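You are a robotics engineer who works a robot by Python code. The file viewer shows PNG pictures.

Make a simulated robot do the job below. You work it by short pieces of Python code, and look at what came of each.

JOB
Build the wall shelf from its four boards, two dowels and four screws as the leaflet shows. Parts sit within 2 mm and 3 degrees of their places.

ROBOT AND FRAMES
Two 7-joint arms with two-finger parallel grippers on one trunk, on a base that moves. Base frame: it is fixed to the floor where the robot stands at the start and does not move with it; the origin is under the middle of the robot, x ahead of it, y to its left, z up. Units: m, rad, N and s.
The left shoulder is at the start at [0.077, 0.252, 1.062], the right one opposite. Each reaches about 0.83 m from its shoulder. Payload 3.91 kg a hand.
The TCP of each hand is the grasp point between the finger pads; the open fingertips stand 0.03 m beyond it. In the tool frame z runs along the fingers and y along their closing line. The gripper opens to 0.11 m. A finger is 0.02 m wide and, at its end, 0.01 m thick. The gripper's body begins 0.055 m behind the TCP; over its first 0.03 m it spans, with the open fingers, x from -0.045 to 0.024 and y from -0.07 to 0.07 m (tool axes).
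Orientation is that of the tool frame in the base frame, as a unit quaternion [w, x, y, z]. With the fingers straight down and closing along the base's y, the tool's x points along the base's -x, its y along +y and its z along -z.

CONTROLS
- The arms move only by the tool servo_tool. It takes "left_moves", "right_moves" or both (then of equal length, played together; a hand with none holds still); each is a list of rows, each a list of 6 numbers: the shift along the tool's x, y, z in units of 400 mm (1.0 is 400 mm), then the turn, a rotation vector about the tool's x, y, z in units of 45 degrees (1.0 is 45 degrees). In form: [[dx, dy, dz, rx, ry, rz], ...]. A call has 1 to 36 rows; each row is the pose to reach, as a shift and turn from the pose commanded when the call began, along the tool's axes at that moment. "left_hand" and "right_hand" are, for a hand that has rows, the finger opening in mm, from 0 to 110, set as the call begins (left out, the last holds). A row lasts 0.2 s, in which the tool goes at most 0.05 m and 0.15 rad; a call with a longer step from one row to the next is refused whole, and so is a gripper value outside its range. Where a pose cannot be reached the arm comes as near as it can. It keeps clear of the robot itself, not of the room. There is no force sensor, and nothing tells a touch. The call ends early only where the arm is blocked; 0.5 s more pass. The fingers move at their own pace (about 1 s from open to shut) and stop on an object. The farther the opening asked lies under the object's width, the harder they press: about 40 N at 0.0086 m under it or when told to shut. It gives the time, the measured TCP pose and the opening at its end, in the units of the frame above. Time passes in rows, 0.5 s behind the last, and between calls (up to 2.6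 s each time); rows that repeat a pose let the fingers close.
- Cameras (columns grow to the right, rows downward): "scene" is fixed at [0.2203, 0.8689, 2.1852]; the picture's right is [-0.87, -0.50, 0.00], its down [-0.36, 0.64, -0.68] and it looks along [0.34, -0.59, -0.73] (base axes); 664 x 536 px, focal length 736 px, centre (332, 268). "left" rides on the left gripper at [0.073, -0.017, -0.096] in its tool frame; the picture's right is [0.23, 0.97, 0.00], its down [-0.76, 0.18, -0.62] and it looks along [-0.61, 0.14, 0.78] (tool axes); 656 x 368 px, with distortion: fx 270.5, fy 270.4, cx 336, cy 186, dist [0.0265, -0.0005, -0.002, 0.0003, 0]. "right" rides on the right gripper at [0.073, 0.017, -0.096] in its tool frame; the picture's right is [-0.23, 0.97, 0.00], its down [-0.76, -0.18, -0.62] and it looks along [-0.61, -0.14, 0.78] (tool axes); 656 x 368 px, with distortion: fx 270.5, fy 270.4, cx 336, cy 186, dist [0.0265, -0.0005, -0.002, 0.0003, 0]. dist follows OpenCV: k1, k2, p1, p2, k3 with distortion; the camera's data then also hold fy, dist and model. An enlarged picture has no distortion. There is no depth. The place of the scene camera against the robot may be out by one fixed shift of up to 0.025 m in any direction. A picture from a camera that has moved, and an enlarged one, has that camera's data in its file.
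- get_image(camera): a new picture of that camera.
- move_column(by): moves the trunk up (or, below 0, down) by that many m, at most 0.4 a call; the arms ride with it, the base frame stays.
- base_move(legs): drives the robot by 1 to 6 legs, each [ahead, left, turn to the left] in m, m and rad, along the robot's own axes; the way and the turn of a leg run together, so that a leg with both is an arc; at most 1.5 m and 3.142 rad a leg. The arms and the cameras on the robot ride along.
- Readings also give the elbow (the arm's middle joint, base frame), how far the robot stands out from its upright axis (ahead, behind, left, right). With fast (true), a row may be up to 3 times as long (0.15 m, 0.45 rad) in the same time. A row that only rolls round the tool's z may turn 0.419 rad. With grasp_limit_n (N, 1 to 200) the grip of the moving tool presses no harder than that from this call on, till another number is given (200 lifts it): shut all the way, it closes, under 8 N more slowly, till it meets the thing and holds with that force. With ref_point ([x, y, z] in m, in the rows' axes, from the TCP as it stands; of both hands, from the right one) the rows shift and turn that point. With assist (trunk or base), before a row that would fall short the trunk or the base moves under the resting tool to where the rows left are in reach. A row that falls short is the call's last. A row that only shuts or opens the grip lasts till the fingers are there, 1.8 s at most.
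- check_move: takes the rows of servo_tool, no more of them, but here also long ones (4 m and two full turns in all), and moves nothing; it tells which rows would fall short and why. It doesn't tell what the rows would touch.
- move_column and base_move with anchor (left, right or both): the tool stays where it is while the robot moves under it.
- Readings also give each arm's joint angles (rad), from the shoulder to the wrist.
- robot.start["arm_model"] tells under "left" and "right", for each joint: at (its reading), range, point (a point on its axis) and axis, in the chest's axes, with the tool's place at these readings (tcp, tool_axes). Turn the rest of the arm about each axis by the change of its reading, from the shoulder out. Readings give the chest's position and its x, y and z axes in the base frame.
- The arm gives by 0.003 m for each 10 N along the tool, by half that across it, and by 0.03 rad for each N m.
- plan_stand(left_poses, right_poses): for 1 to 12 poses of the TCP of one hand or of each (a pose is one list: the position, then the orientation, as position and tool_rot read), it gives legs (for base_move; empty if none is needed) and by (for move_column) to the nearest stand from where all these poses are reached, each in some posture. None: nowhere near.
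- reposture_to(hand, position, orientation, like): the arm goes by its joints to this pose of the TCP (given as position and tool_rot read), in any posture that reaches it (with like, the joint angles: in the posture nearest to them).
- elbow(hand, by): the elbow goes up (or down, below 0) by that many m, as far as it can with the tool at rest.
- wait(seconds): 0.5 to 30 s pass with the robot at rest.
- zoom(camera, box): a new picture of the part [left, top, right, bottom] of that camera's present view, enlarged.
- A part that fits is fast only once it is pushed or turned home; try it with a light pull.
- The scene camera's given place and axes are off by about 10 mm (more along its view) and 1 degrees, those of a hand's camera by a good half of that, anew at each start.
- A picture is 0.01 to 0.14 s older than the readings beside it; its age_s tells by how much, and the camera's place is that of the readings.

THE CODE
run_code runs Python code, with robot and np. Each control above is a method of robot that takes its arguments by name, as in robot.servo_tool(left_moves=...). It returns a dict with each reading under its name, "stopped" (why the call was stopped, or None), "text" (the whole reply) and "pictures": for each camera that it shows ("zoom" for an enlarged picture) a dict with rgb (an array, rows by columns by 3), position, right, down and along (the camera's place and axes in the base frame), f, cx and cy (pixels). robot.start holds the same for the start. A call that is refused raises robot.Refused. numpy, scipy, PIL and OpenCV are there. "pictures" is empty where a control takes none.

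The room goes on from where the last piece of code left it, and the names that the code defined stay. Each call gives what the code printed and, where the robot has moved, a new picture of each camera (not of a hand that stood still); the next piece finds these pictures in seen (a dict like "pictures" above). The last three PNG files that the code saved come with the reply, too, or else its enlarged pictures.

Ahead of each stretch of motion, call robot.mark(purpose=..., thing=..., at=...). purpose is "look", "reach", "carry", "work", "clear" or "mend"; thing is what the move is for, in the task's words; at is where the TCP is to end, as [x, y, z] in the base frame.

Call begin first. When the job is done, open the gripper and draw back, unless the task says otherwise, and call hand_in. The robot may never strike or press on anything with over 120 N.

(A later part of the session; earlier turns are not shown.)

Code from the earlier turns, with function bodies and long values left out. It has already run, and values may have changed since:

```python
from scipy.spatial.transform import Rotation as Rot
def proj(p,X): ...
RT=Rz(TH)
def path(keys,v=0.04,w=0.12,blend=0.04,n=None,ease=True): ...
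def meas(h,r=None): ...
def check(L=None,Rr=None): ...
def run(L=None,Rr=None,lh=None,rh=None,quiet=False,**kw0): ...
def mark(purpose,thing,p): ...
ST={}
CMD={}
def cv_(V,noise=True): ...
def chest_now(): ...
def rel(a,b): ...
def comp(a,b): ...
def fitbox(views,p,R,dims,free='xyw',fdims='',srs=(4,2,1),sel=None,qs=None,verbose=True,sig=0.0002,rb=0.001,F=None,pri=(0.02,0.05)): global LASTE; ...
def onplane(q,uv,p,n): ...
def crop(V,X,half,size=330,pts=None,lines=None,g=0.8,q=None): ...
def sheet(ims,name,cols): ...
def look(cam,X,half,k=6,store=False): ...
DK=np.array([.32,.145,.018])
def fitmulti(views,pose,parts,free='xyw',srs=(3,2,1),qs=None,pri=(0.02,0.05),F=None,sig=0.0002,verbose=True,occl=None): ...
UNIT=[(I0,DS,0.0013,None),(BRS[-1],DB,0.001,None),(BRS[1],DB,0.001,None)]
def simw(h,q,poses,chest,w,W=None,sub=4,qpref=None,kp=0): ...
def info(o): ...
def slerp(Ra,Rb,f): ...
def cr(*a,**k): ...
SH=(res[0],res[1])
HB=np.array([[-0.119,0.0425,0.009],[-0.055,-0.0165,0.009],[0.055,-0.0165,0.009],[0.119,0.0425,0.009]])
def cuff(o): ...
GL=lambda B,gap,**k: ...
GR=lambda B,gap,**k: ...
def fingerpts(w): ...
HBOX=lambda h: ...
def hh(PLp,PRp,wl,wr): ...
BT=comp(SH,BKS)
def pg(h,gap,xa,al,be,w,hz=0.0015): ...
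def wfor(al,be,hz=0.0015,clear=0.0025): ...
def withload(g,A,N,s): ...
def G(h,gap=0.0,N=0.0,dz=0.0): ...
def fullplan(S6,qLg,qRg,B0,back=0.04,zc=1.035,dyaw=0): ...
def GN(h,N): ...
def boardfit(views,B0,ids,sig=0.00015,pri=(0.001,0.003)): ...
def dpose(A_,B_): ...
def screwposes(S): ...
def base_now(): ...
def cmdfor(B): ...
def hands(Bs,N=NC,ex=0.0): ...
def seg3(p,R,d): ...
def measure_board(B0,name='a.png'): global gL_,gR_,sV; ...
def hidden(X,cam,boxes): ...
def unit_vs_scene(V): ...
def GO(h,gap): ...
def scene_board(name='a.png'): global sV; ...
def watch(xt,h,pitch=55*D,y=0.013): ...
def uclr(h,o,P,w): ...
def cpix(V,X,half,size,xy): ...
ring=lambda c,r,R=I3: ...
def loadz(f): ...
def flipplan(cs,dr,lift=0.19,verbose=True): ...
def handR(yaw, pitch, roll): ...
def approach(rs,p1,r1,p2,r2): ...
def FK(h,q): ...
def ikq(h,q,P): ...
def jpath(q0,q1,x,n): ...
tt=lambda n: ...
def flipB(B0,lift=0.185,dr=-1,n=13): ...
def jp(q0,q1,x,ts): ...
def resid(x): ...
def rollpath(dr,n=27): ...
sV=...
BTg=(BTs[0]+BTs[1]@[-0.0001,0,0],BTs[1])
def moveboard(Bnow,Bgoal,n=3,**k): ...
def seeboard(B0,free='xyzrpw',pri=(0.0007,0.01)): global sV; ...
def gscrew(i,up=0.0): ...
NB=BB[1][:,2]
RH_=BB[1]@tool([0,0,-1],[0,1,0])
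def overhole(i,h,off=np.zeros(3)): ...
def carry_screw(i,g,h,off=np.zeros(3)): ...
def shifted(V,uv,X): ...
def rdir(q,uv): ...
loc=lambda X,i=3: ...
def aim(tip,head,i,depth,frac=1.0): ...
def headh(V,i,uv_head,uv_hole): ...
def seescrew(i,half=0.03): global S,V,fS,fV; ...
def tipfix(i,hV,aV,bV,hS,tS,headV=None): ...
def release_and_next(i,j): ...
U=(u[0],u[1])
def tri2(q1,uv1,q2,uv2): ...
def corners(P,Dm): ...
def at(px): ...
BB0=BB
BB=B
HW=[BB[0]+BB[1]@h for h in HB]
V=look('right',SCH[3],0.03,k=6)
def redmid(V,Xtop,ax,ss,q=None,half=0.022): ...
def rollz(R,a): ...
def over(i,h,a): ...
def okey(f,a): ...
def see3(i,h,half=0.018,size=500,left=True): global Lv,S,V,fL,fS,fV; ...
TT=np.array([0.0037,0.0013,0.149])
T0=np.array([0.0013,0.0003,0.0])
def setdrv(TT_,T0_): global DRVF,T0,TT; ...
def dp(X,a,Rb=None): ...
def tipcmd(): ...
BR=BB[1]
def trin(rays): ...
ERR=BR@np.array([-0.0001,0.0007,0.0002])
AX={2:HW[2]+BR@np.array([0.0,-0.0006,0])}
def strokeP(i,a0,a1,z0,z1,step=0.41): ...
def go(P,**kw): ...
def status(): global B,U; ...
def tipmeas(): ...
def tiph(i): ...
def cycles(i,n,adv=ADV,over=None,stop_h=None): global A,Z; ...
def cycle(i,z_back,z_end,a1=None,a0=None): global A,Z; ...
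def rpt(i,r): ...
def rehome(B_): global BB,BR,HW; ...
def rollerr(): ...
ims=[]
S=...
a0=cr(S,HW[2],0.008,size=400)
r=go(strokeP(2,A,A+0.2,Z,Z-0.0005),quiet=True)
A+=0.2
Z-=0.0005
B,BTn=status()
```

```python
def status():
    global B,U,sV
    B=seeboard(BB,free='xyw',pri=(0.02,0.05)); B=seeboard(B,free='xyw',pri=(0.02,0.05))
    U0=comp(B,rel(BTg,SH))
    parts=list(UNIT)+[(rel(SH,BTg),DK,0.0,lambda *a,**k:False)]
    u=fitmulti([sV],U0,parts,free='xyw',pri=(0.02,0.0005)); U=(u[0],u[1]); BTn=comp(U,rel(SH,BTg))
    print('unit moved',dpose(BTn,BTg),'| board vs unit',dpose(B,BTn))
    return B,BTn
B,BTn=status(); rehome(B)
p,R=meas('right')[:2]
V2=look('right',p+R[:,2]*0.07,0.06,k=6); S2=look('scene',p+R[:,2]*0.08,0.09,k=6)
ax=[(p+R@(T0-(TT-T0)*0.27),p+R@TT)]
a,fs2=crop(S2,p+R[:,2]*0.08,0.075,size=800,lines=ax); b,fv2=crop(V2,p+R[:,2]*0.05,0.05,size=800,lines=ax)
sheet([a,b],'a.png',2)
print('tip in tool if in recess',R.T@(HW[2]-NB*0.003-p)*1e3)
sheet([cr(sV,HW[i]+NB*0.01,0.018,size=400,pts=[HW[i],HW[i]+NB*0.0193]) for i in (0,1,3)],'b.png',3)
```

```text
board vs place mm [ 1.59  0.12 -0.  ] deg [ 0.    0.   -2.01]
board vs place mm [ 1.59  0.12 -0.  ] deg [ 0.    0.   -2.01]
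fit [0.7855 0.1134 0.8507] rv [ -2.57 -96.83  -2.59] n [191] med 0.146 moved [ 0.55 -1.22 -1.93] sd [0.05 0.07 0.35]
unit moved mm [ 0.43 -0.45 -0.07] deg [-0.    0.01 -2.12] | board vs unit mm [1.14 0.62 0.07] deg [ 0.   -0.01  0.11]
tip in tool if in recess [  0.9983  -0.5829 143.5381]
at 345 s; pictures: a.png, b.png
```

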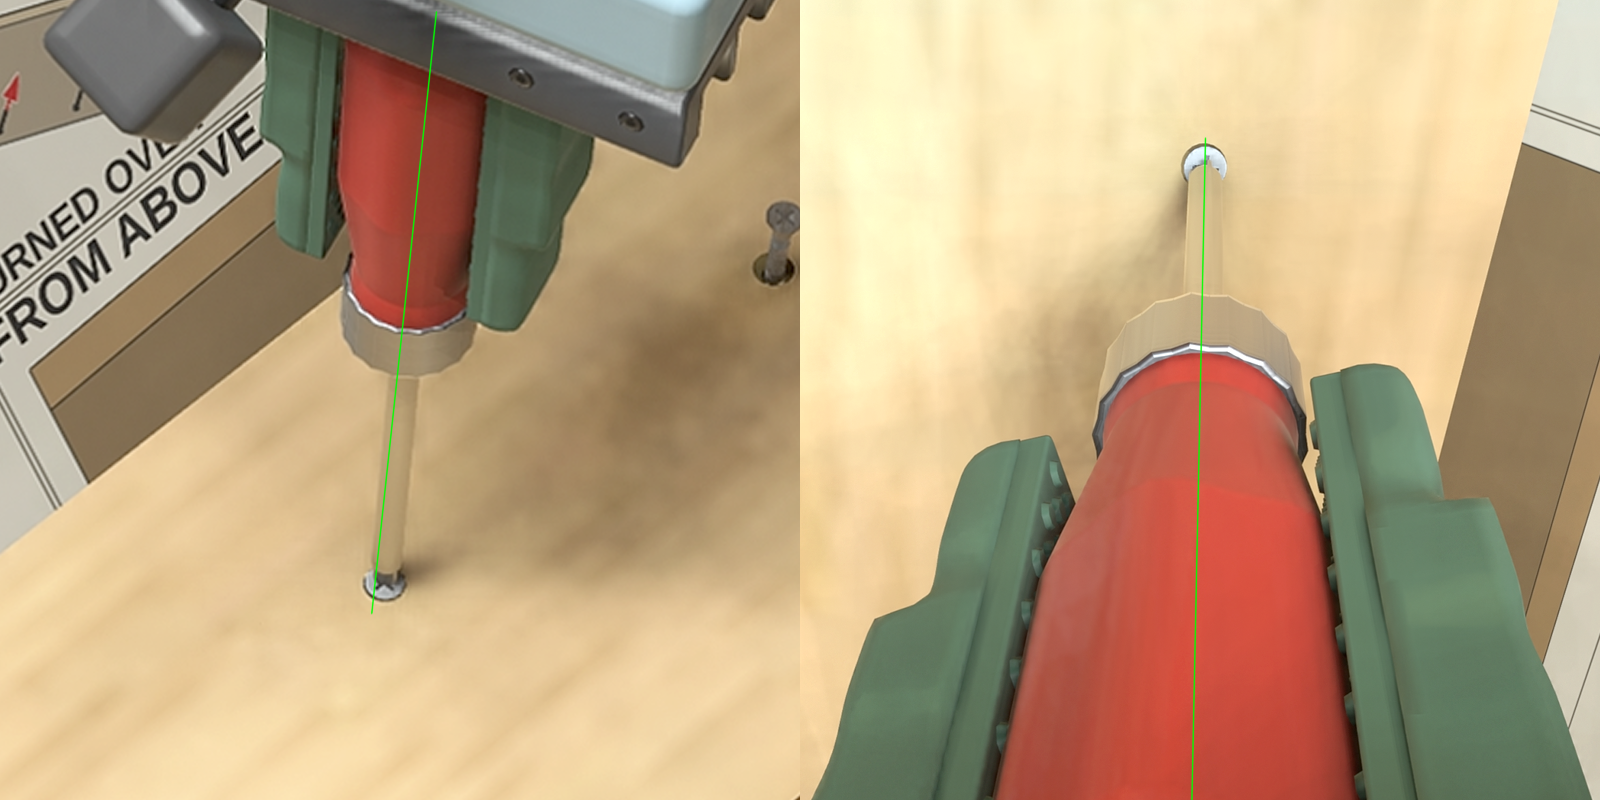

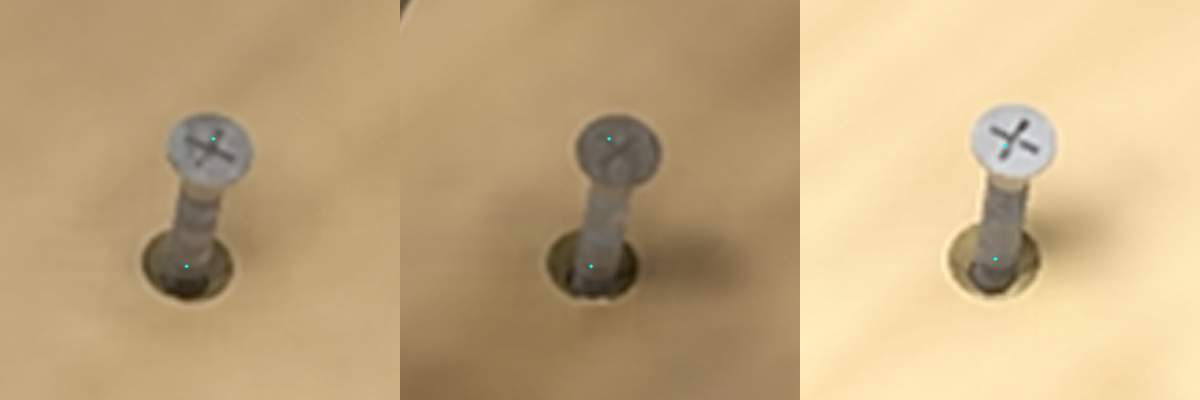

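```python
def seeB():
    global sV
    sV=look('scene',BT[0]-[0,0,0.03],0.2,k=6); B_=BB
    for k in range(2):
        res=fitbox([sV],B_[0],B_[1],DK,free='xyw',rb=0.0,srs=(3,1.5,1),pri=(0.02,0.05),verbose=False,F=RT); B_=(res[0],res[1])
    print('board moved',dpose(B_,BB)); return B_
def rehome(B_):
    global BB,HW,BR,NB,RH_
    BB=B_; HW=[BB[0]+BB[1]@h for h in HB]; BR=BB[1]; NB=BR[:,2]; RH_=np.c_[BR[:,1],BR[:,0],-NB]
print(np.round(np.c_[BB0[1][:,1],BB0[1][:,0],-BB0[1][:,2]]-RH_,3))
RH_old,BR_old=RH_,BR
yaw=np.arctan2(BB[1][1,0],BB[1][0,0])-np.arctan2(BB0[1][1,0],BB0[1][0,0])
Bs=(np.r_[BB[0][:2],BB0[0][2]],Rot.from_rotvec([0,0,yaw]).as_matrix()@BB0[1])
BB=Bs; B=seeB(); rehome(B)
# present roll in the new frame
def rollnow():
    Rd=comp(CMD['right'],DRVF)[1]; M=RH_.T@Rd; return np.arctan2(M[1,0],M[0,0])
A=rollnow(); print('A',A)
def azim(V_,f,uv1,uv2,X):
    q=cv_(V_); d=onplane(q,f(uv2),X,NB)-onplane(q,f(uv1),X,NB); return np.degrees(np.arctan2(d@RH_[:,1],d@RH_[:,0]))
a,f3=crop(sV,HW[3]+NB*0.0193,0.007,size=500); b,f1=crop(sV,HW[1]+NB*0.0193,0.007,size=500); c,f0=crop(sV,HW[0]+NB*0.0193,0.007,size=500)
sheet([a,b,c],'a.png',3)
LP=(BB[0]+BR@np.array([0,0.0475,-0.0005]),np.c_[-BR[:,0],np.cross(-BR[:,1],-BR[:,0]),-BR[:,1]])
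print(dpose(LP,CMD['left']))
```

```text
[[0. 0. 0.]
 [0. 0. 0.]
 [0. 0. 0.]]
board moved mm [-0.16  0.01  0.  ] deg [ 0.    0.01 -0.1 ]
A 1.2341289649055405
mm [-2.   -0.44 70.77] deg [ 0.11  2.56 -0.26]
at 345 s; pictures: a.png
```

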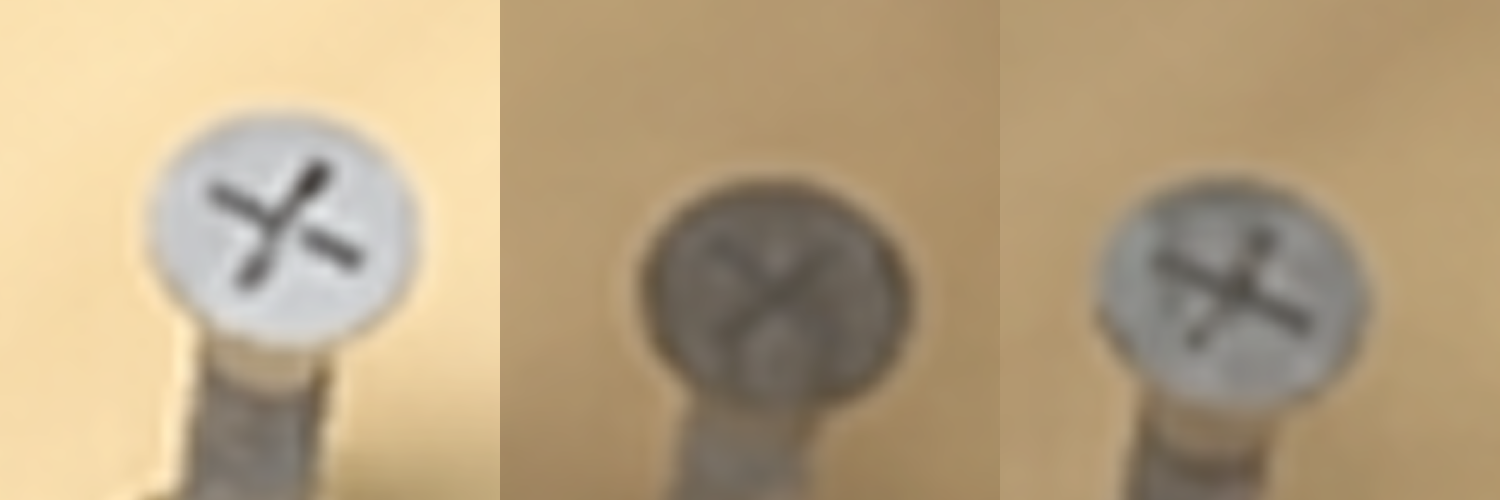

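```python
X3=HW[3]+NB*0.0193
az3=[azim(sV,f3,(210,188),(360,266),X3)%90,azim(sV,f3,(322,160),(243,290),X3)%90]; print(az3)
BL=25.0
A3=np.radians(np.mean(az3)-BL-90-(90 if np.mean(az3)-BL>45 else 0)); print('A3',A3)
def transfer(i,j,A1,hend,lead=0.03):
    t0=tipcmd(); A0=A; z0=(t0-HW[i])@NB; base=t0-NB*z0
    K=[t0,base+NB*(-0.002),base+NB*0.02,(base*0.7+HW[j]*0.3)+NB*(hend+0.013),(base*0.15+HW[j]*0.85)+NB*(hend+0.012),HW[j]-ERR+NB*hend]
    pts_=[p for p,_ in path([(k,np.eye(3)) for k in K[1:]],v=0.024,blend=0.012)]
    n=len(pts_); out=[(K[1],A0)]
    # roll only once the tip is clear of the recess
    for k,p in enumerate(pts_):
        f=np.clip(k/(n-2),0,1); out.append((p,A0+(A1-A0)*f))
    R0=comp(CMD['right'],DRVF)[1]@Rot.from_rotvec([0,0,-A0]).as_matrix()
    return [dp(p,a,slerp(R0,RH_,min(1,k/3))) for k,(p,a) in enumerate(out)],out
PR,outs=transfer(2,3,A3,0.021)
for p_,a_ in outs: print((BR.T@(p_-HW[3])*1e3).round(1),round(a_,2))
PL=path([CMD['left'],LP],n=len(PR))
print(check(PL,PR)[:300])
o=simw('right',ST['right_joint angles'],PR,chest_now(),0.0);print(info(o))
o=simw('left',ST['left_joint angles'],PL,chest_now(),0.0);print(info(o))
```

```text
[np.float64(75.49216855513816), np.float64(72.16419865013569)]
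A3 -2.289380081955472
[-64.2 -58.3  -2. ] 1.23
[-64.2 -58.3   3.8] 1.23
[-62.5 -56.8  20. ] 0.53
[-48.1 -43.6  31.6] -0.18
[-31.2 -28.3  33.6] -0.88
[-14.  -12.7  33. ] -1.58
[-3.1 -3.4 24.9] -2.29
[ 0.1 -0.7 20.8] -2.29
every row is in reach
q [ 1.89 -0.01 -1.47  1.53  1.49 -1.69 -0.47] elb [ 0.716 -0.068  1.237] reach 0.503 err 0.0000 limmargin 0.09
q [ 1.19  0.19 -2.03  1.74 -0.92 -1.61 -2.79] elb [0.521 0.411 1.005] reach 0.458 err 0.0000 limmargin 0.13
at 345 s; pictures: scene
```

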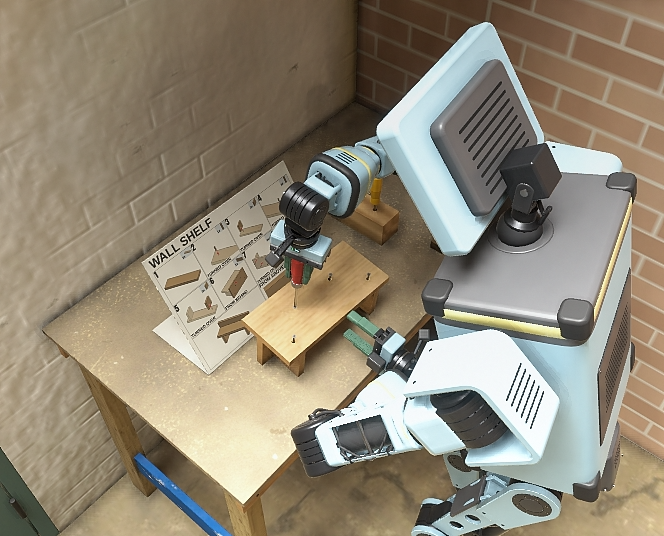

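```python
A3=A3+np.pi/2
PR,outs=transfer(2,3,A3,0.021)
print([round(a_,2) for _,a_ in outs])
mark('carry','screwdriver',PR[-1][0])
try: r=run(PL,PR)
except robot.Refused as e:
    print(e); r=None
if r is not None:
    A=A3
    B=seeB(); rehome(B)
    see3(3,0.02,0.016,size=600,left=False)
```

```text
[np.float64(1.23), np.float64(1.23), np.float64(0.84), np.float64(0.45), np.float64(0.06), np.float64(-0.33), np.float64(-0.72), np.float64(-0.72)]
row 3 steps farther than a row can; nothing moved
at 345 s; pictures: scene
```

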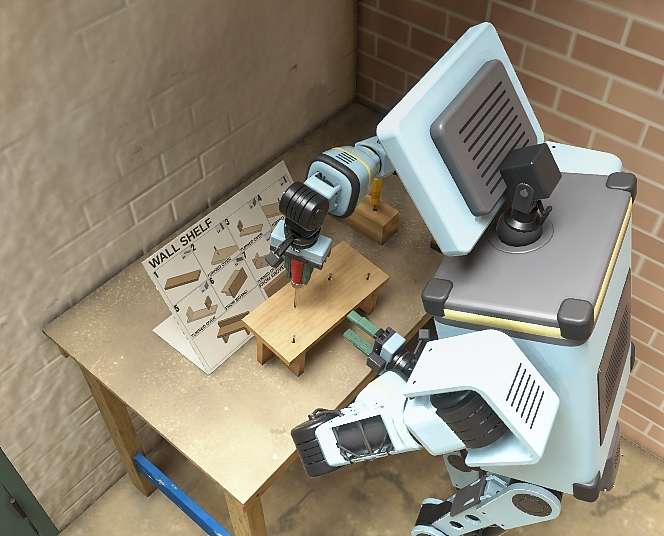

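```python
r=run(PL,PR,fast=True)
A=A3
B=seeB(); rehome(B)
see3(3,0.02,0.016,size=600,left=False)
```

```text
left T [0.7167 0.1179 0.9011] err mm [ 2.5 -0.3 -0. ] deg [-0.09 -0.3  -0.08] w 0.0625 q [1.182, 0.194, -2.023, 1.737, -0.927, -1.607, -2.793] elb [0.52  0.409 1.003]
right T [0.7063 0.2356 1.0797] err mm [ 0.4 -2.9 -0.7] deg [-0.01  0.02  0.14] w 0.0269 q [1.892, 0.0, -1.475, 1.555, 1.477, -1.698, 1.115] elb [ 0.717 -0.064  1.234]
board moved mm [-0.12  0.32  0.04] deg [ 0.    0.02 -0.2 ]
at 347 s; pictures: scene, right, left, a.png
```

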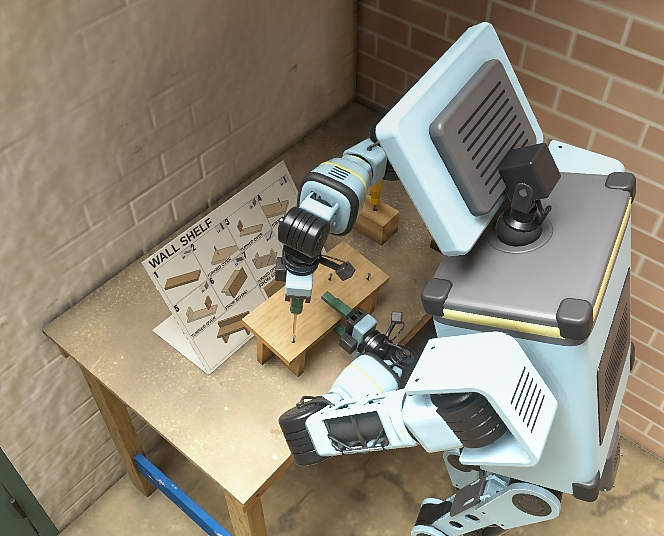

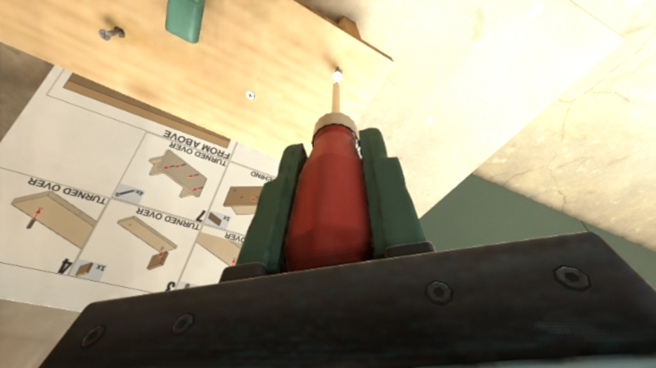

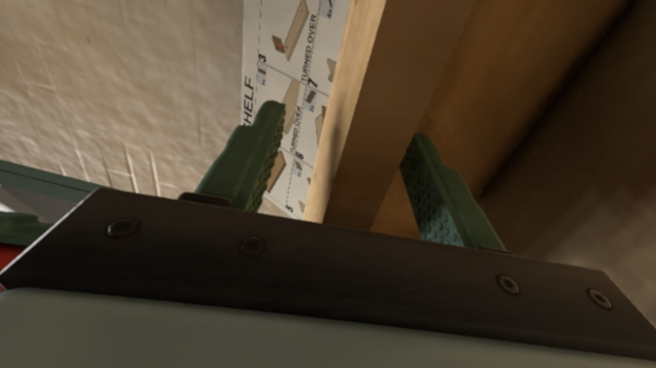

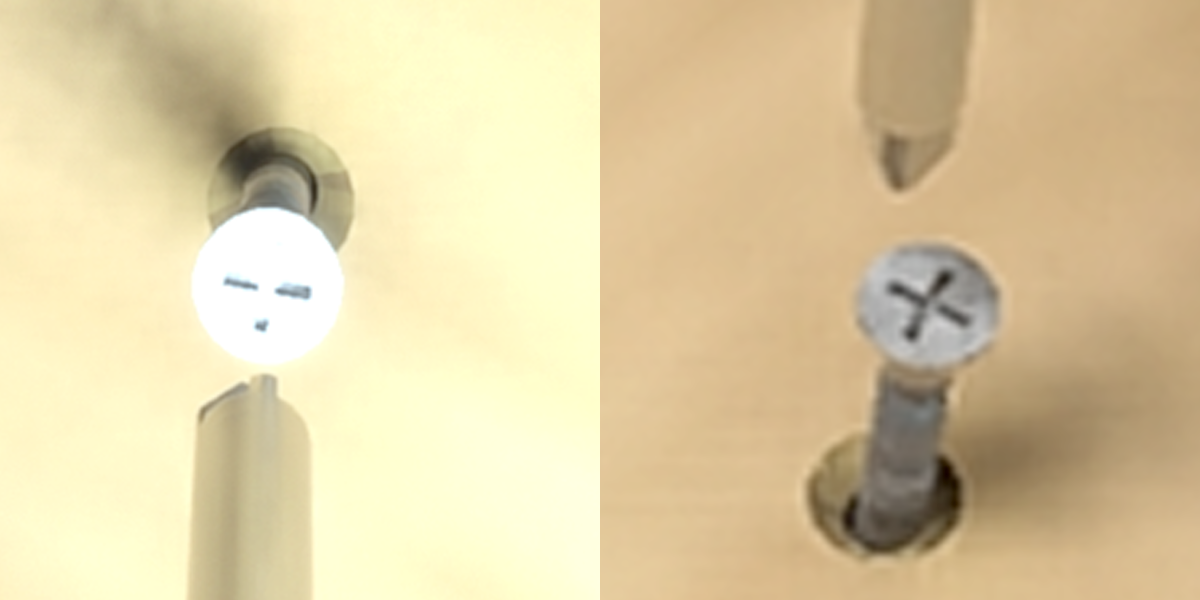

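```python
def measure(i,hV,headV,sh1,sh2,hS,headS,tS):
    qV=shifted(V,fV(hV),HW[i]); qS=shifted(S,fS(hS),HW[i])
    Hd,gap=tri2(qV,fV(headV),qS,fS(headS)); print('head',(BR.T@(Hd-HW[i])*1e3).round(2),round(gap*1e3,2))
    o,d1=rdir(qV,fV(sh1));_,d2=rdir(qV,fV(sh2));n=np.cross(d1,d2);n/=np.linalg.norm(n)
    os_,ds=rdir(qS,fS(tS)); Tp=os_+ds*((o-os_)@n)/(ds@n)
    p,R=meas('right')[:2]; q0=cv_(V)
    print('tip',(BR.T@(Tp-HW[i])*1e3).round(2),'vs head',(BR.T@(Tp-Hd)*1e3).round(2),'cond',round(ds@n,2),'hand px',((proj(qV,Tp)[0]-fV((0,0)))/(fV((1,0))-fV((0,0)))[0]).round(0))
    t1=R.T@(Tp-p); t2=R.T@(Tp-(qV['position']-q0['position'])-p)
    print('tip in tool: by readings',(t1*1e3).round(2),'by hand camera',(t2*1e3).round(2))
    return Hd,Tp,t1,t2
Hd,Tp,t1,t2=measure(3,(281,198),(267,286),(254,420),(250,600),(285,495),(329,305),(300,193))
pl,Rl=meas('left')[:2]
print('left TCP in board frame',BR.T@(pl-BB[0])*1e3)
Lv=look('left',pl-Rl[:,2]*0.02,0.045,k=4)
ed=[(BB[0]+BR@np.array([-0.06,0.0725,z]),BB[0]+BR@np.array([0.03,0.0725,z])) for z in(-0.009,0.009)]
p,R=meas('right')[:2]
V2=look('right',p+R[:,2]*0.07,0.06,k=6); S2=look('scene',p+R[:,2]*0.08,0.09,k=6)
ax=[(p-R[:,2]*0.04,p+R[:,2]*0.143)]
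sheet([cr(Lv,pl-Rl[:,2]*0.02,0.04,size=600,lines=ed),cr(S2,p+R[:,2]*0.08,0.075,size=600,lines=ax),cr(V2,p+R[:,2]*0.05,0.05,size=600,lines=ax)],'a.png',3)
```

```text
head [-1.21  0.74 19.15] 0.45
tip [-0.85 -1.37 28.1 ] vs head [ 0.36 -2.11  8.95] cond 0.52 hand px [255. 376.]
tip in tool: by readings [  1.23   1.99 141.48] by hand camera [  1.04   0.93 141.14]
left TCP in board frame [-0.1968 44.7156 -0.87  ]
at 347 s; pictures: a.png
```

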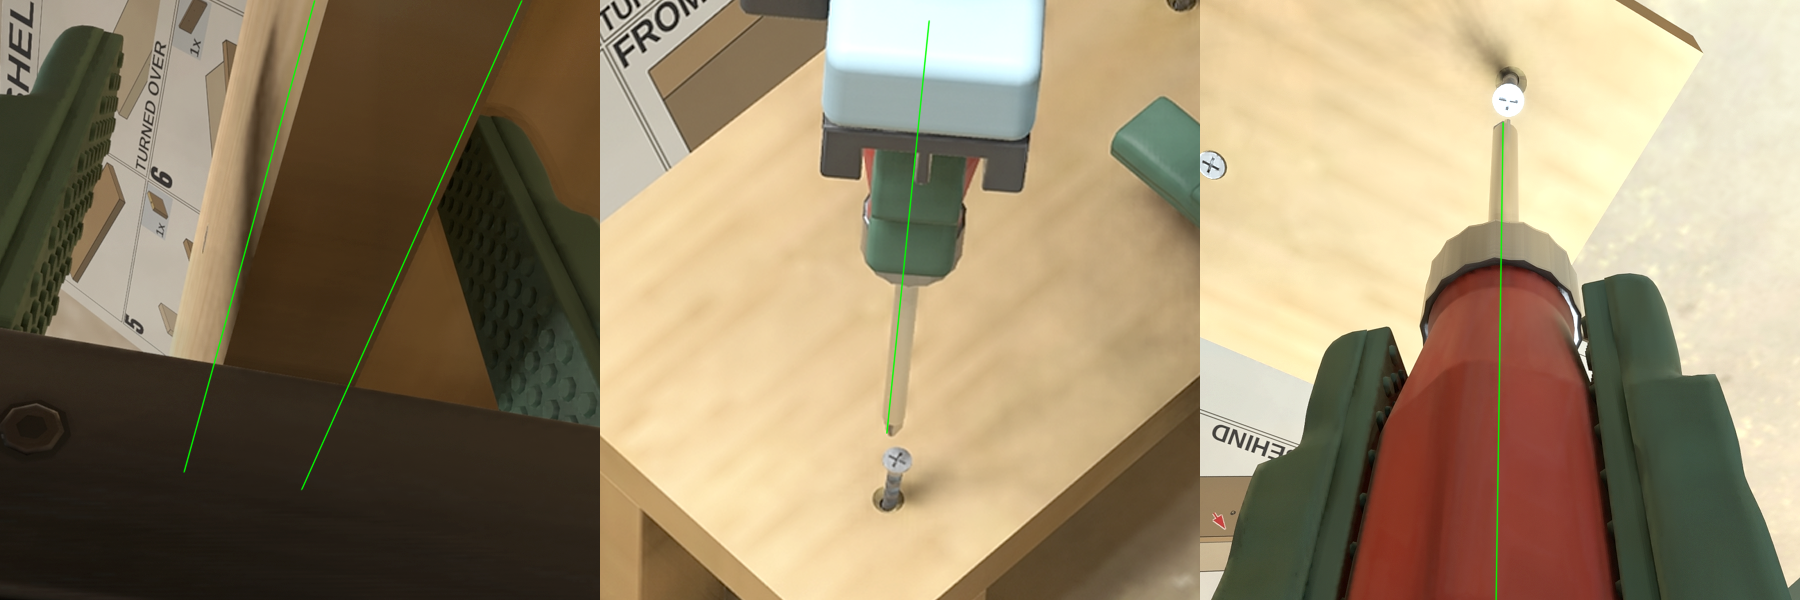

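```python
setdrv(np.array([0.0011,0.0007,0.1412]),np.array([0.0012,0.0001,0.0]))
ERR=Tp-tipcmd(); print(BR.T@ERR*1e3)
E2=ERR+BR@np.array([0.0008,0,0])   # the sideways lag eases on the way down
tgt=dp(Hd+NB*0.002-E2,A)
PR=path([CMD['right'],tgt],n=4)
LP=(CMD['left'][0]-NB*0.0005,CMD['left'][1])
mark('work','screw',tgt[0])
r=run([LP]*4,PR,lh=0)
B=seeB(); rehome(B)
see3(3,0.02,0.016,size=600,left=False)
```

```text
[-1.9417  0.4773 -1.0343]
left T [0.7163 0.119  0.9016] err mm [2.  0.8 1. ] deg [-0.05 -0.13  0.08] w 0.0182 q [1.18, 0.197, -2.023, 1.74, -0.925, -1.606, -2.794] elb [0.521 0.413 1.001]
right T [0.7058 0.2364 1.0721] err mm [-0.4 -2.2 -1.3] deg [ 0.28 -0.21  0.38] w 0.0269 q [1.88, -0.003, -1.482, 1.548, 1.473, -1.695, 1.11] elb [ 0.719 -0.067  1.232]
board moved mm [-0.01  0.02  0.  ] deg [-0.   -0.    0.01]
at 348 s; pictures: scene, right, left, a.png
```

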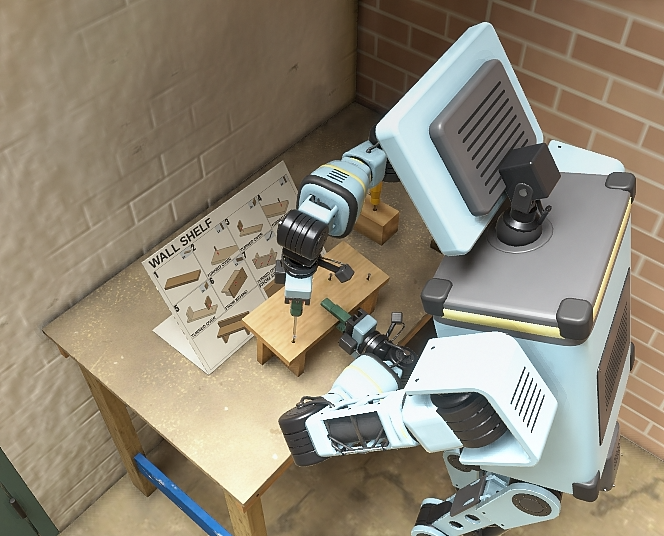

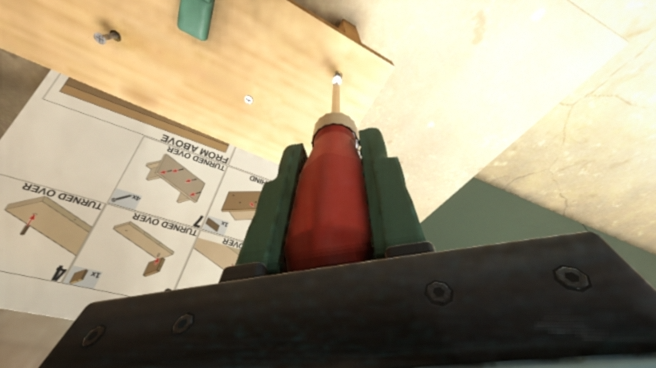

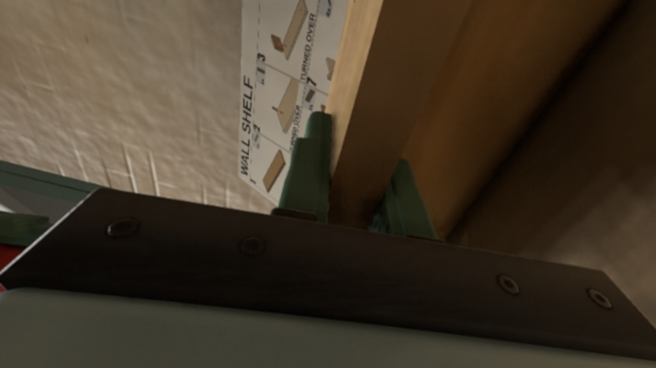

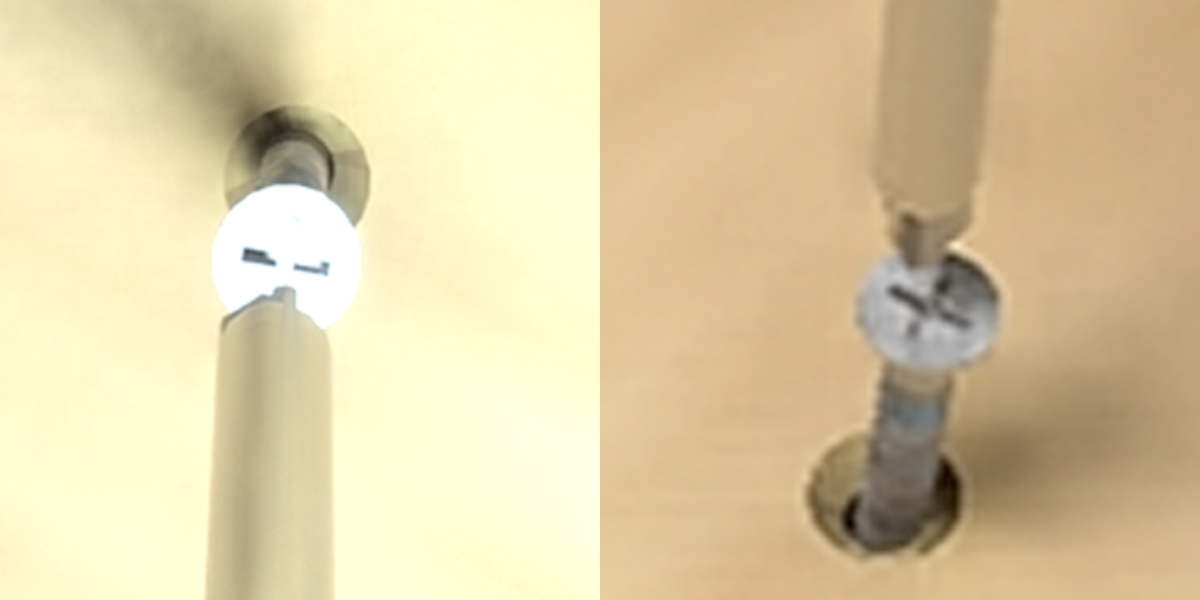

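```python
Hd,Tp,t1,t2=measure(3,(297,176),(287,261),(275,330),(270,600),(285,496),(329,310),(321,273))
ERR=Tp-tipcmd(); print(BR.T@ERR*1e3)
d=BR.T@(Tp-Hd)
if np.linalg.norm(d[:2])<0.0016:
    r=run(None,[dp(Hd+NB*0.0005-ERR,A),dp(Hd-NB*0.0035-ERR,A)])
    see3(3,0.02,0.016,size=600,left=False)
```

```text
head [-1.07  0.97 19.1 ] 0.31
tip [-1.33  0.13 21.38] vs head [-0.27 -0.83  2.28] cond 0.51 hand px [276. 283.]
tip in tool: by readings [  1.01   0.78 140.72] by hand camera [  1.49   0.72 141.07]
[-1.2779 -0.0906 -0.7966]
right T [0.7053 0.2385 1.0669] err mm [-0.7 -0.4 -0.7] deg [ 0.28 -0.21  0.37] w 0.0269 q [1.871, -0.005, -1.489, 1.548, 1.464, -1.688, 1.112] elb [ 0.718 -0.066  1.23 ]
at 349 s; pictures: scene, right, a.png
```

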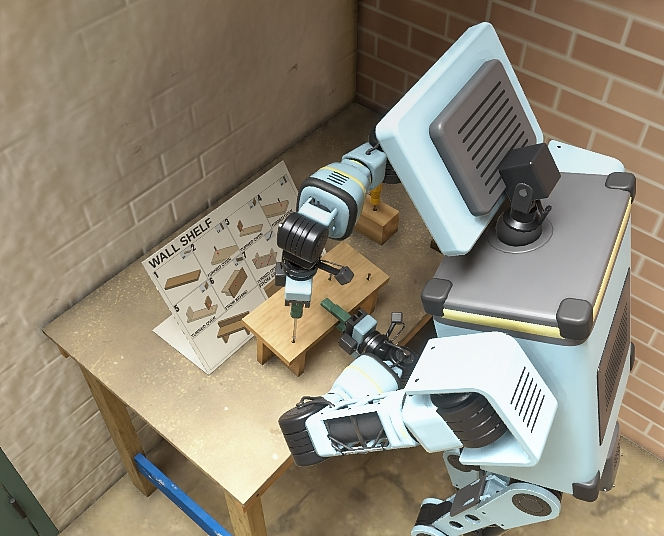

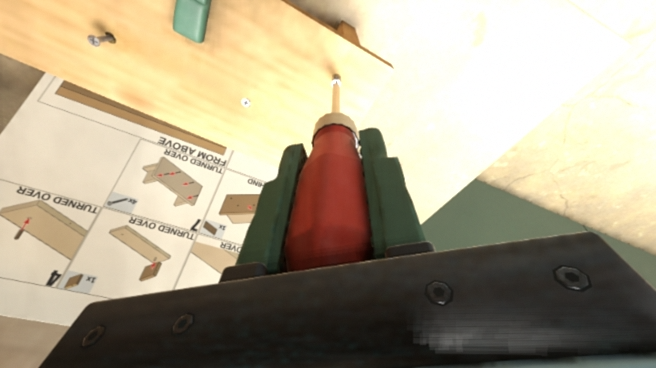

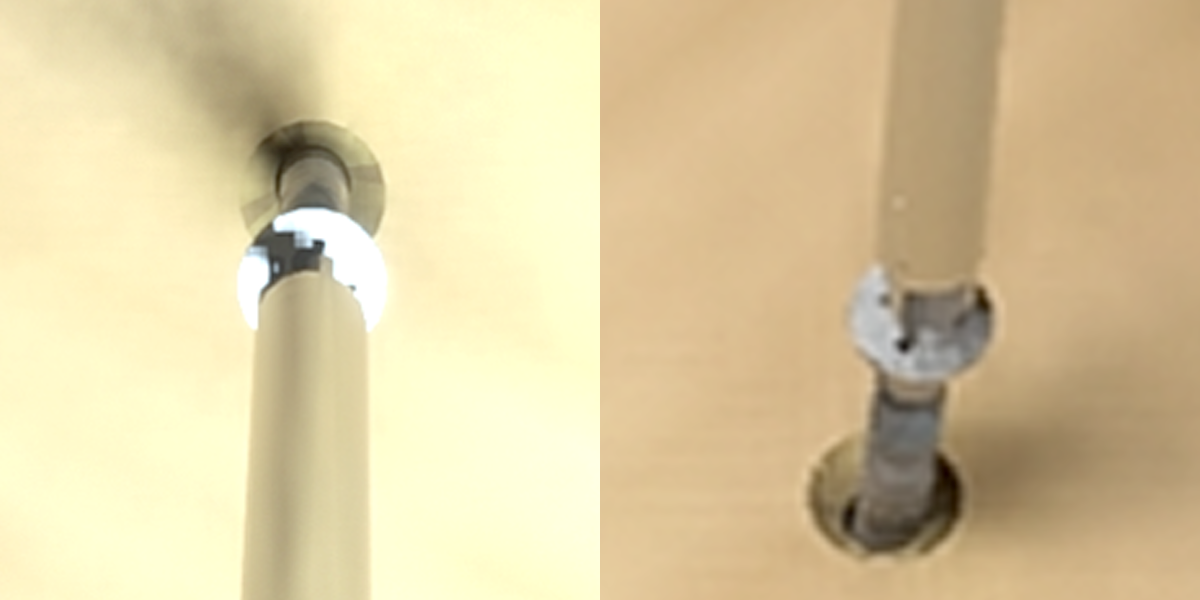

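```python
ERR=BR@np.array([0.0001,0.0002,-0.0005])
AX[3]=HW[3].copy()
AHI,ALO=1.03,-4.64
Z=0.0188-0.0027-0.005
P=[dp(AX[3]+(Hd-HW[3]-NB*((Hd-HW[3])@NB))*0.4+NB*(Z+0.002)-ERR,A),dp(AX[3]+NB*Z-ERR,A)]+strokeP(3,A,AHI,Z,Z-0.0006)
r=go(P,quiet=True); A=AHI; Z-=0.0006; rpt(3,r)
for k in range(2):
    if not cycle(3,Z-0.0004,Z-0.0019): break
B=seeB(); rehome(B)
see3(3,0.012,0.016,size=600,left=False)
```

```text
t 351 tip 13.84 cmd 10.50 over 3.34 lat [ 1. -1.] rollerr -0.48 w 0.0269 q [ 1.81 -0.   -1.44  1.54  1.41 -1.73  2.84]
t 357 tip 11.22 cmd 8.60 over 2.62 lat [-0.1 -0.2] rollerr -0.31 w 0.0264 q [ 1.81 -0.   -1.43  1.55  1.41 -1.73  2.84]
t 363 tip 10.15 cmd 6.70 over 3.45 lat [ 1.4 -1.5] rollerr -0.63 w 0.0269 q [ 1.82 -0.   -1.45  1.54  1.42 -1.72  2.84]
board moved mm [-0.09  0.12  0.01] deg [ 0.    0.01 -0.05]
at 363 s; pictures: scene, right, a.png
```

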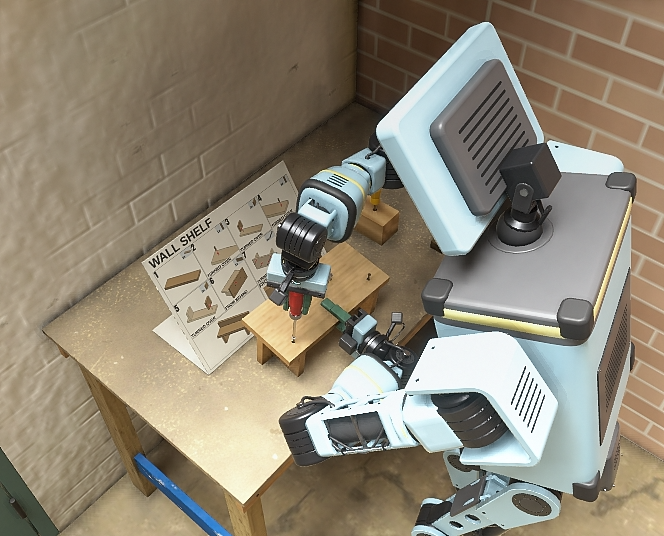

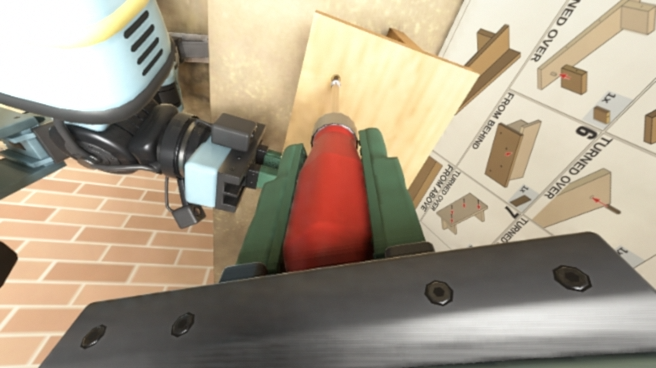

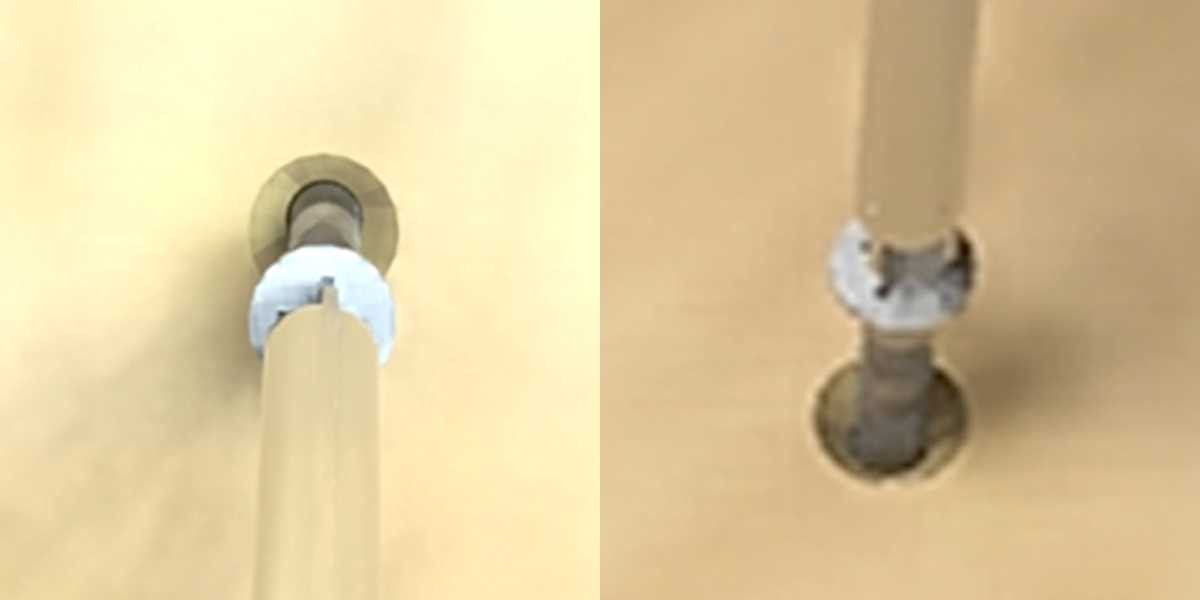

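```python
def drive_n(i,h,n,adv=0.00148):
    """n ratchet strokes from head height h; pressure grows with depth"""
    est=tiph(i)
    for k in range(n):
        ov=np.interp(h,[0.004,0.008,0.012,0.017],[0.0100,0.0092,0.0078,0.0055])
        zb=est-ov
        ok=cycle(i,zb,zb-adv); h-=adv
        est=0.5*(est-adv)+0.5*tiph(i)
        if not ok or rollerr()<-1.9: print('stop'); break
    return h
def hs(i,holeS,headS):
    q=shifted(S,fS(holeS),HW[i]); o,d=rdir(q,fS(headS)); t=np.linalg.lstsq(np.c_[NB,-d],o-HW[i],rcond=None)[0]; return t[0]
h=hs(3,(291,419),(303,266)); print(h)
h=drive_n(3,h,5); print(h)
B=seeB(); rehome(B)
see3(3,0.005,0.012,size=600,left=False)
```

```text
0.015578623334630096
t 369 tip 7.49 cmd 2.51 over 4.98 lat [ 1.5 -0.7] rollerr -0.45 w 0.0268 q [ 1.8  -0.   -1.44  1.55  1.4  -1.73  2.84]
t 375 tip 5.12 cmd -0.24 over 5.36 lat [ 1.2 -1. ] rollerr -0.76 w 0.0268 q [ 1.8   0.   -1.44  1.55  1.4  -1.72  2.84]
t 381 tip 2.42 cmd -3.14 over 5.55 lat [ 0.5 -1.5] rollerr -0.84 w 0.0268 q [ 1.8  -0.   -1.45  1.54  1.4  -1.72  2.83]
t 388 tip 1.46 cmd -6.18 over 7.64 lat [ 1.1 -0.6] rollerr -0.54 w 0.0268 q [ 1.8  -0.   -1.45  1.54  1.39 -1.72  2.83]
t 394 tip -1.21 cmd -8.41 over 7.20 lat [ 0.2 -2.6] rollerr -0.69 w 0.0268 q [ 1.79  0.   -1.46  1.54  1.39 -1.71  2.83]
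0.008178623334630094
board moved mm [-0.24  0.15  0.02] deg [ 0.    0.03 -0.24]
at 394 s; pictures: scene, right, a.png
```

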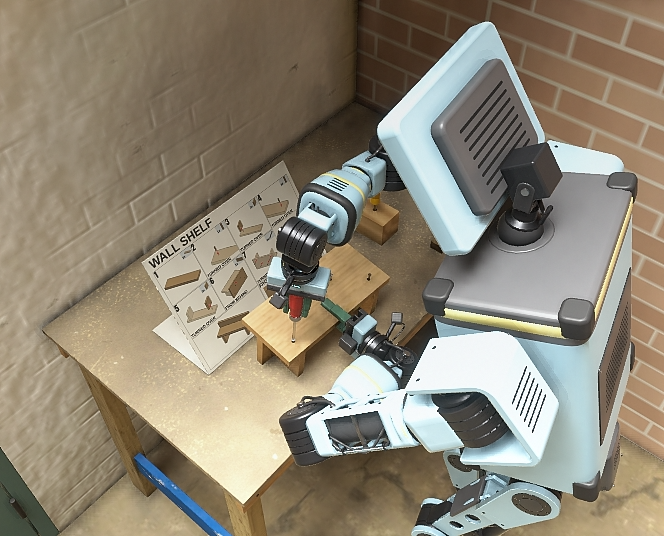

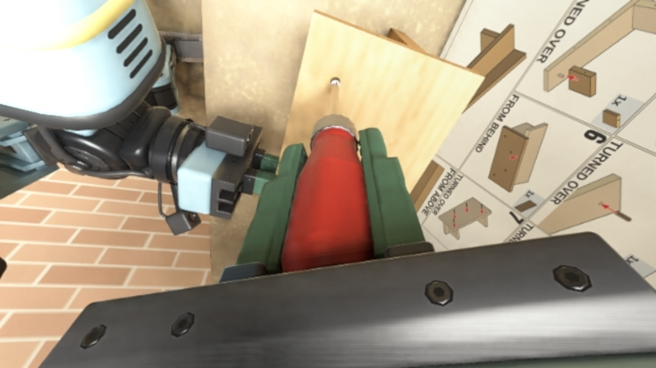

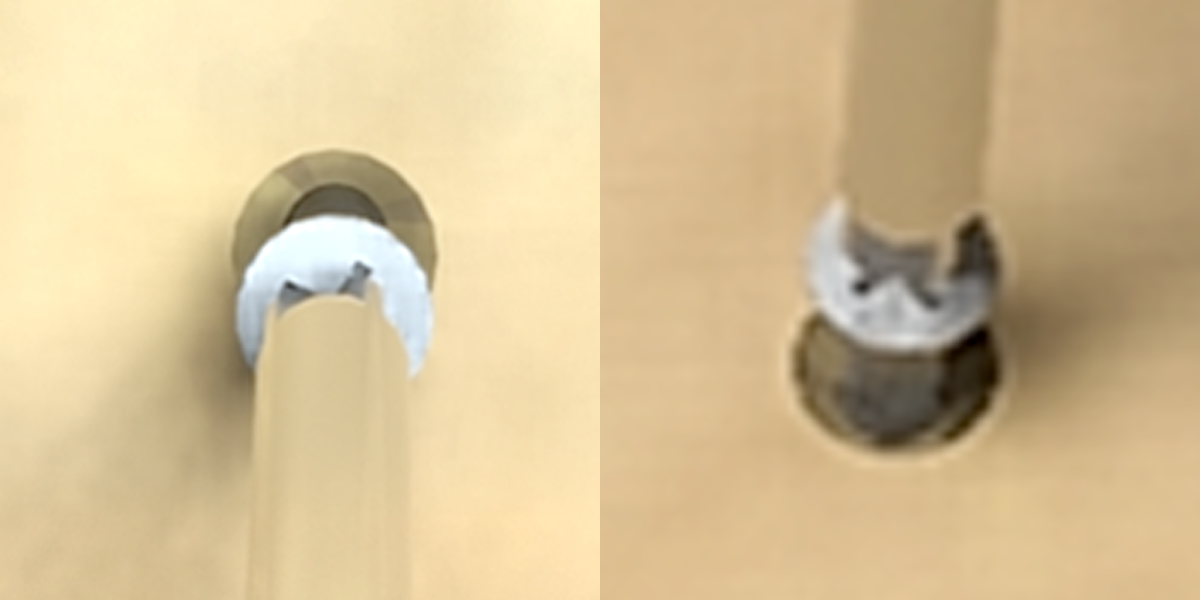

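```python
h=hs(3,(297,365),(304,268)); print(h)
h=drive_n(3,h,4,adv=0.00158); print(h)
B=seeB(); rehome(B)
see3(3,0.001,0.008,size=600,left=False)
```

```text
0.0074109535547086675
t 400 tip -3.12 cmd -12.07 over 8.95 lat [ 0.7 -0.2] rollerr -0.86 w 0.0270 q [ 1.8   0.   -1.46  1.54  1.39 -1.7   2.84]
t 406 tip -5.73 cmd -14.15 over 8.42 lat [-0.5 -0.8] rollerr -1.03 w 0.0270 q [ 1.79 -0.   -1.46  1.54  1.39 -1.7   2.83]
t 412 tip -7.50 cmd -16.65 over 9.16 lat [ 0.6 -1.5] rollerr -1.03 w 0.0270 q [ 1.79  0.   -1.46  1.54  1.39 -1.7   2.83]
t 418 tip -8.75 cmd -18.68 over 9.93 lat [ 1.1 -1.4] rollerr -1.18 w 0.0270 q [ 1.78  0.   -1.46  1.54  1.38 -1.7   2.83]
0.001090953554708668
board moved mm [-0.29  0.2   0.02] deg [ 0.    0.03 -0.28]
at 418 s; pictures: scene, right, a.png
```

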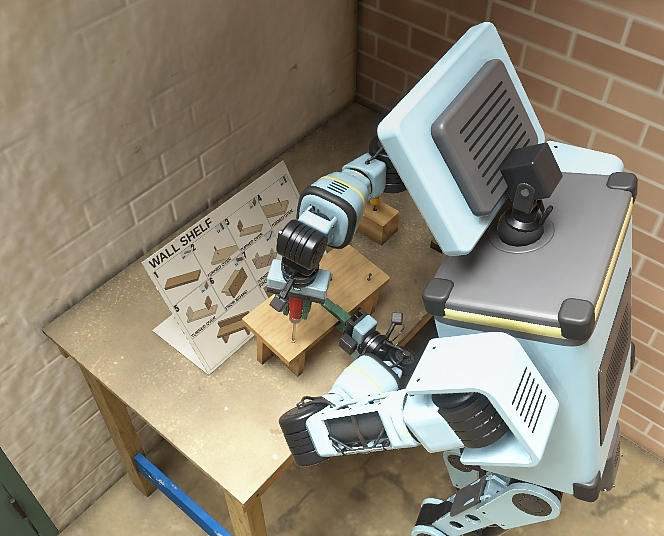

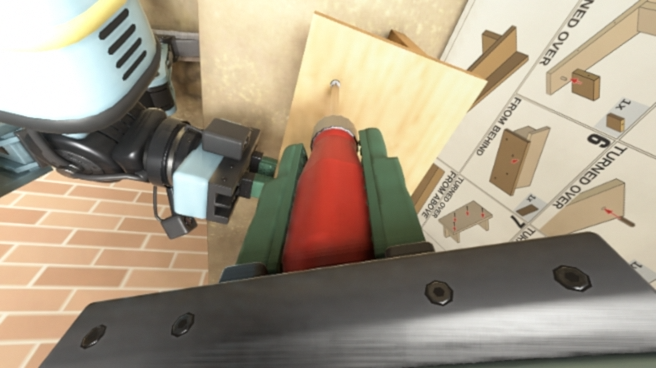

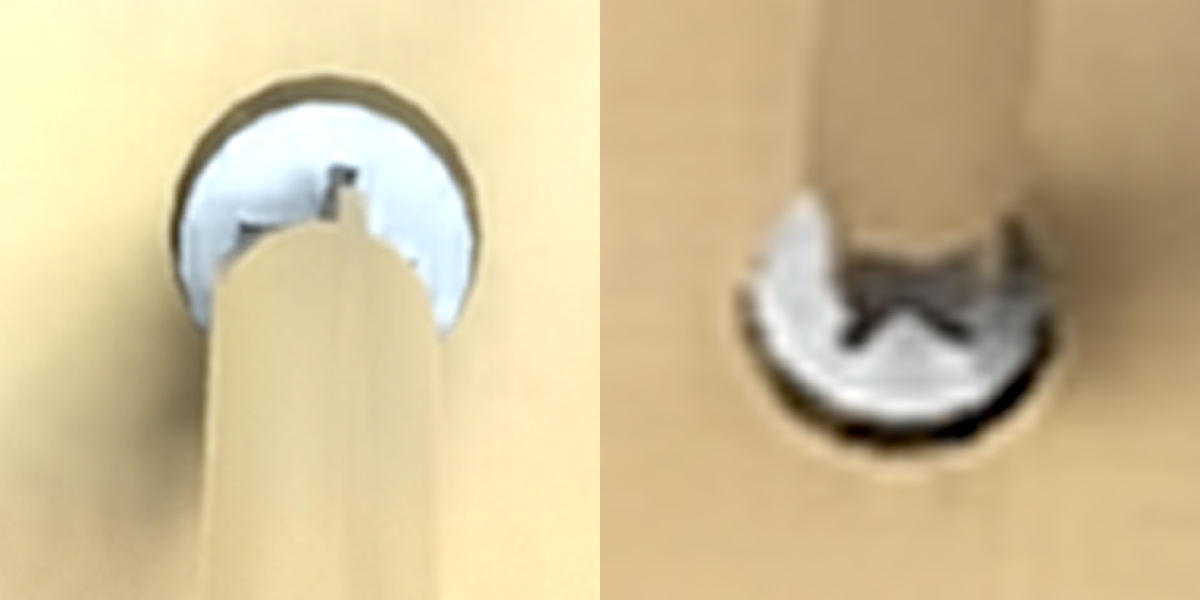

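```python
zb=-0.0087-0.0105
ok=cycle(3,zb,zb-0.0014,a1=0.2)
see3(3,0.001,0.008,size=600,left=False)
```

```text
t 424 tip -8.89 cmd -20.60 over 11.71 lat [ 1.6 -0.7] rollerr -1.29 w 0.0270 q [ 1.81  0.   -1.5   1.53  1.41 -1.67  2.  ]
at 424 s; pictures: scene, right, a.png
```

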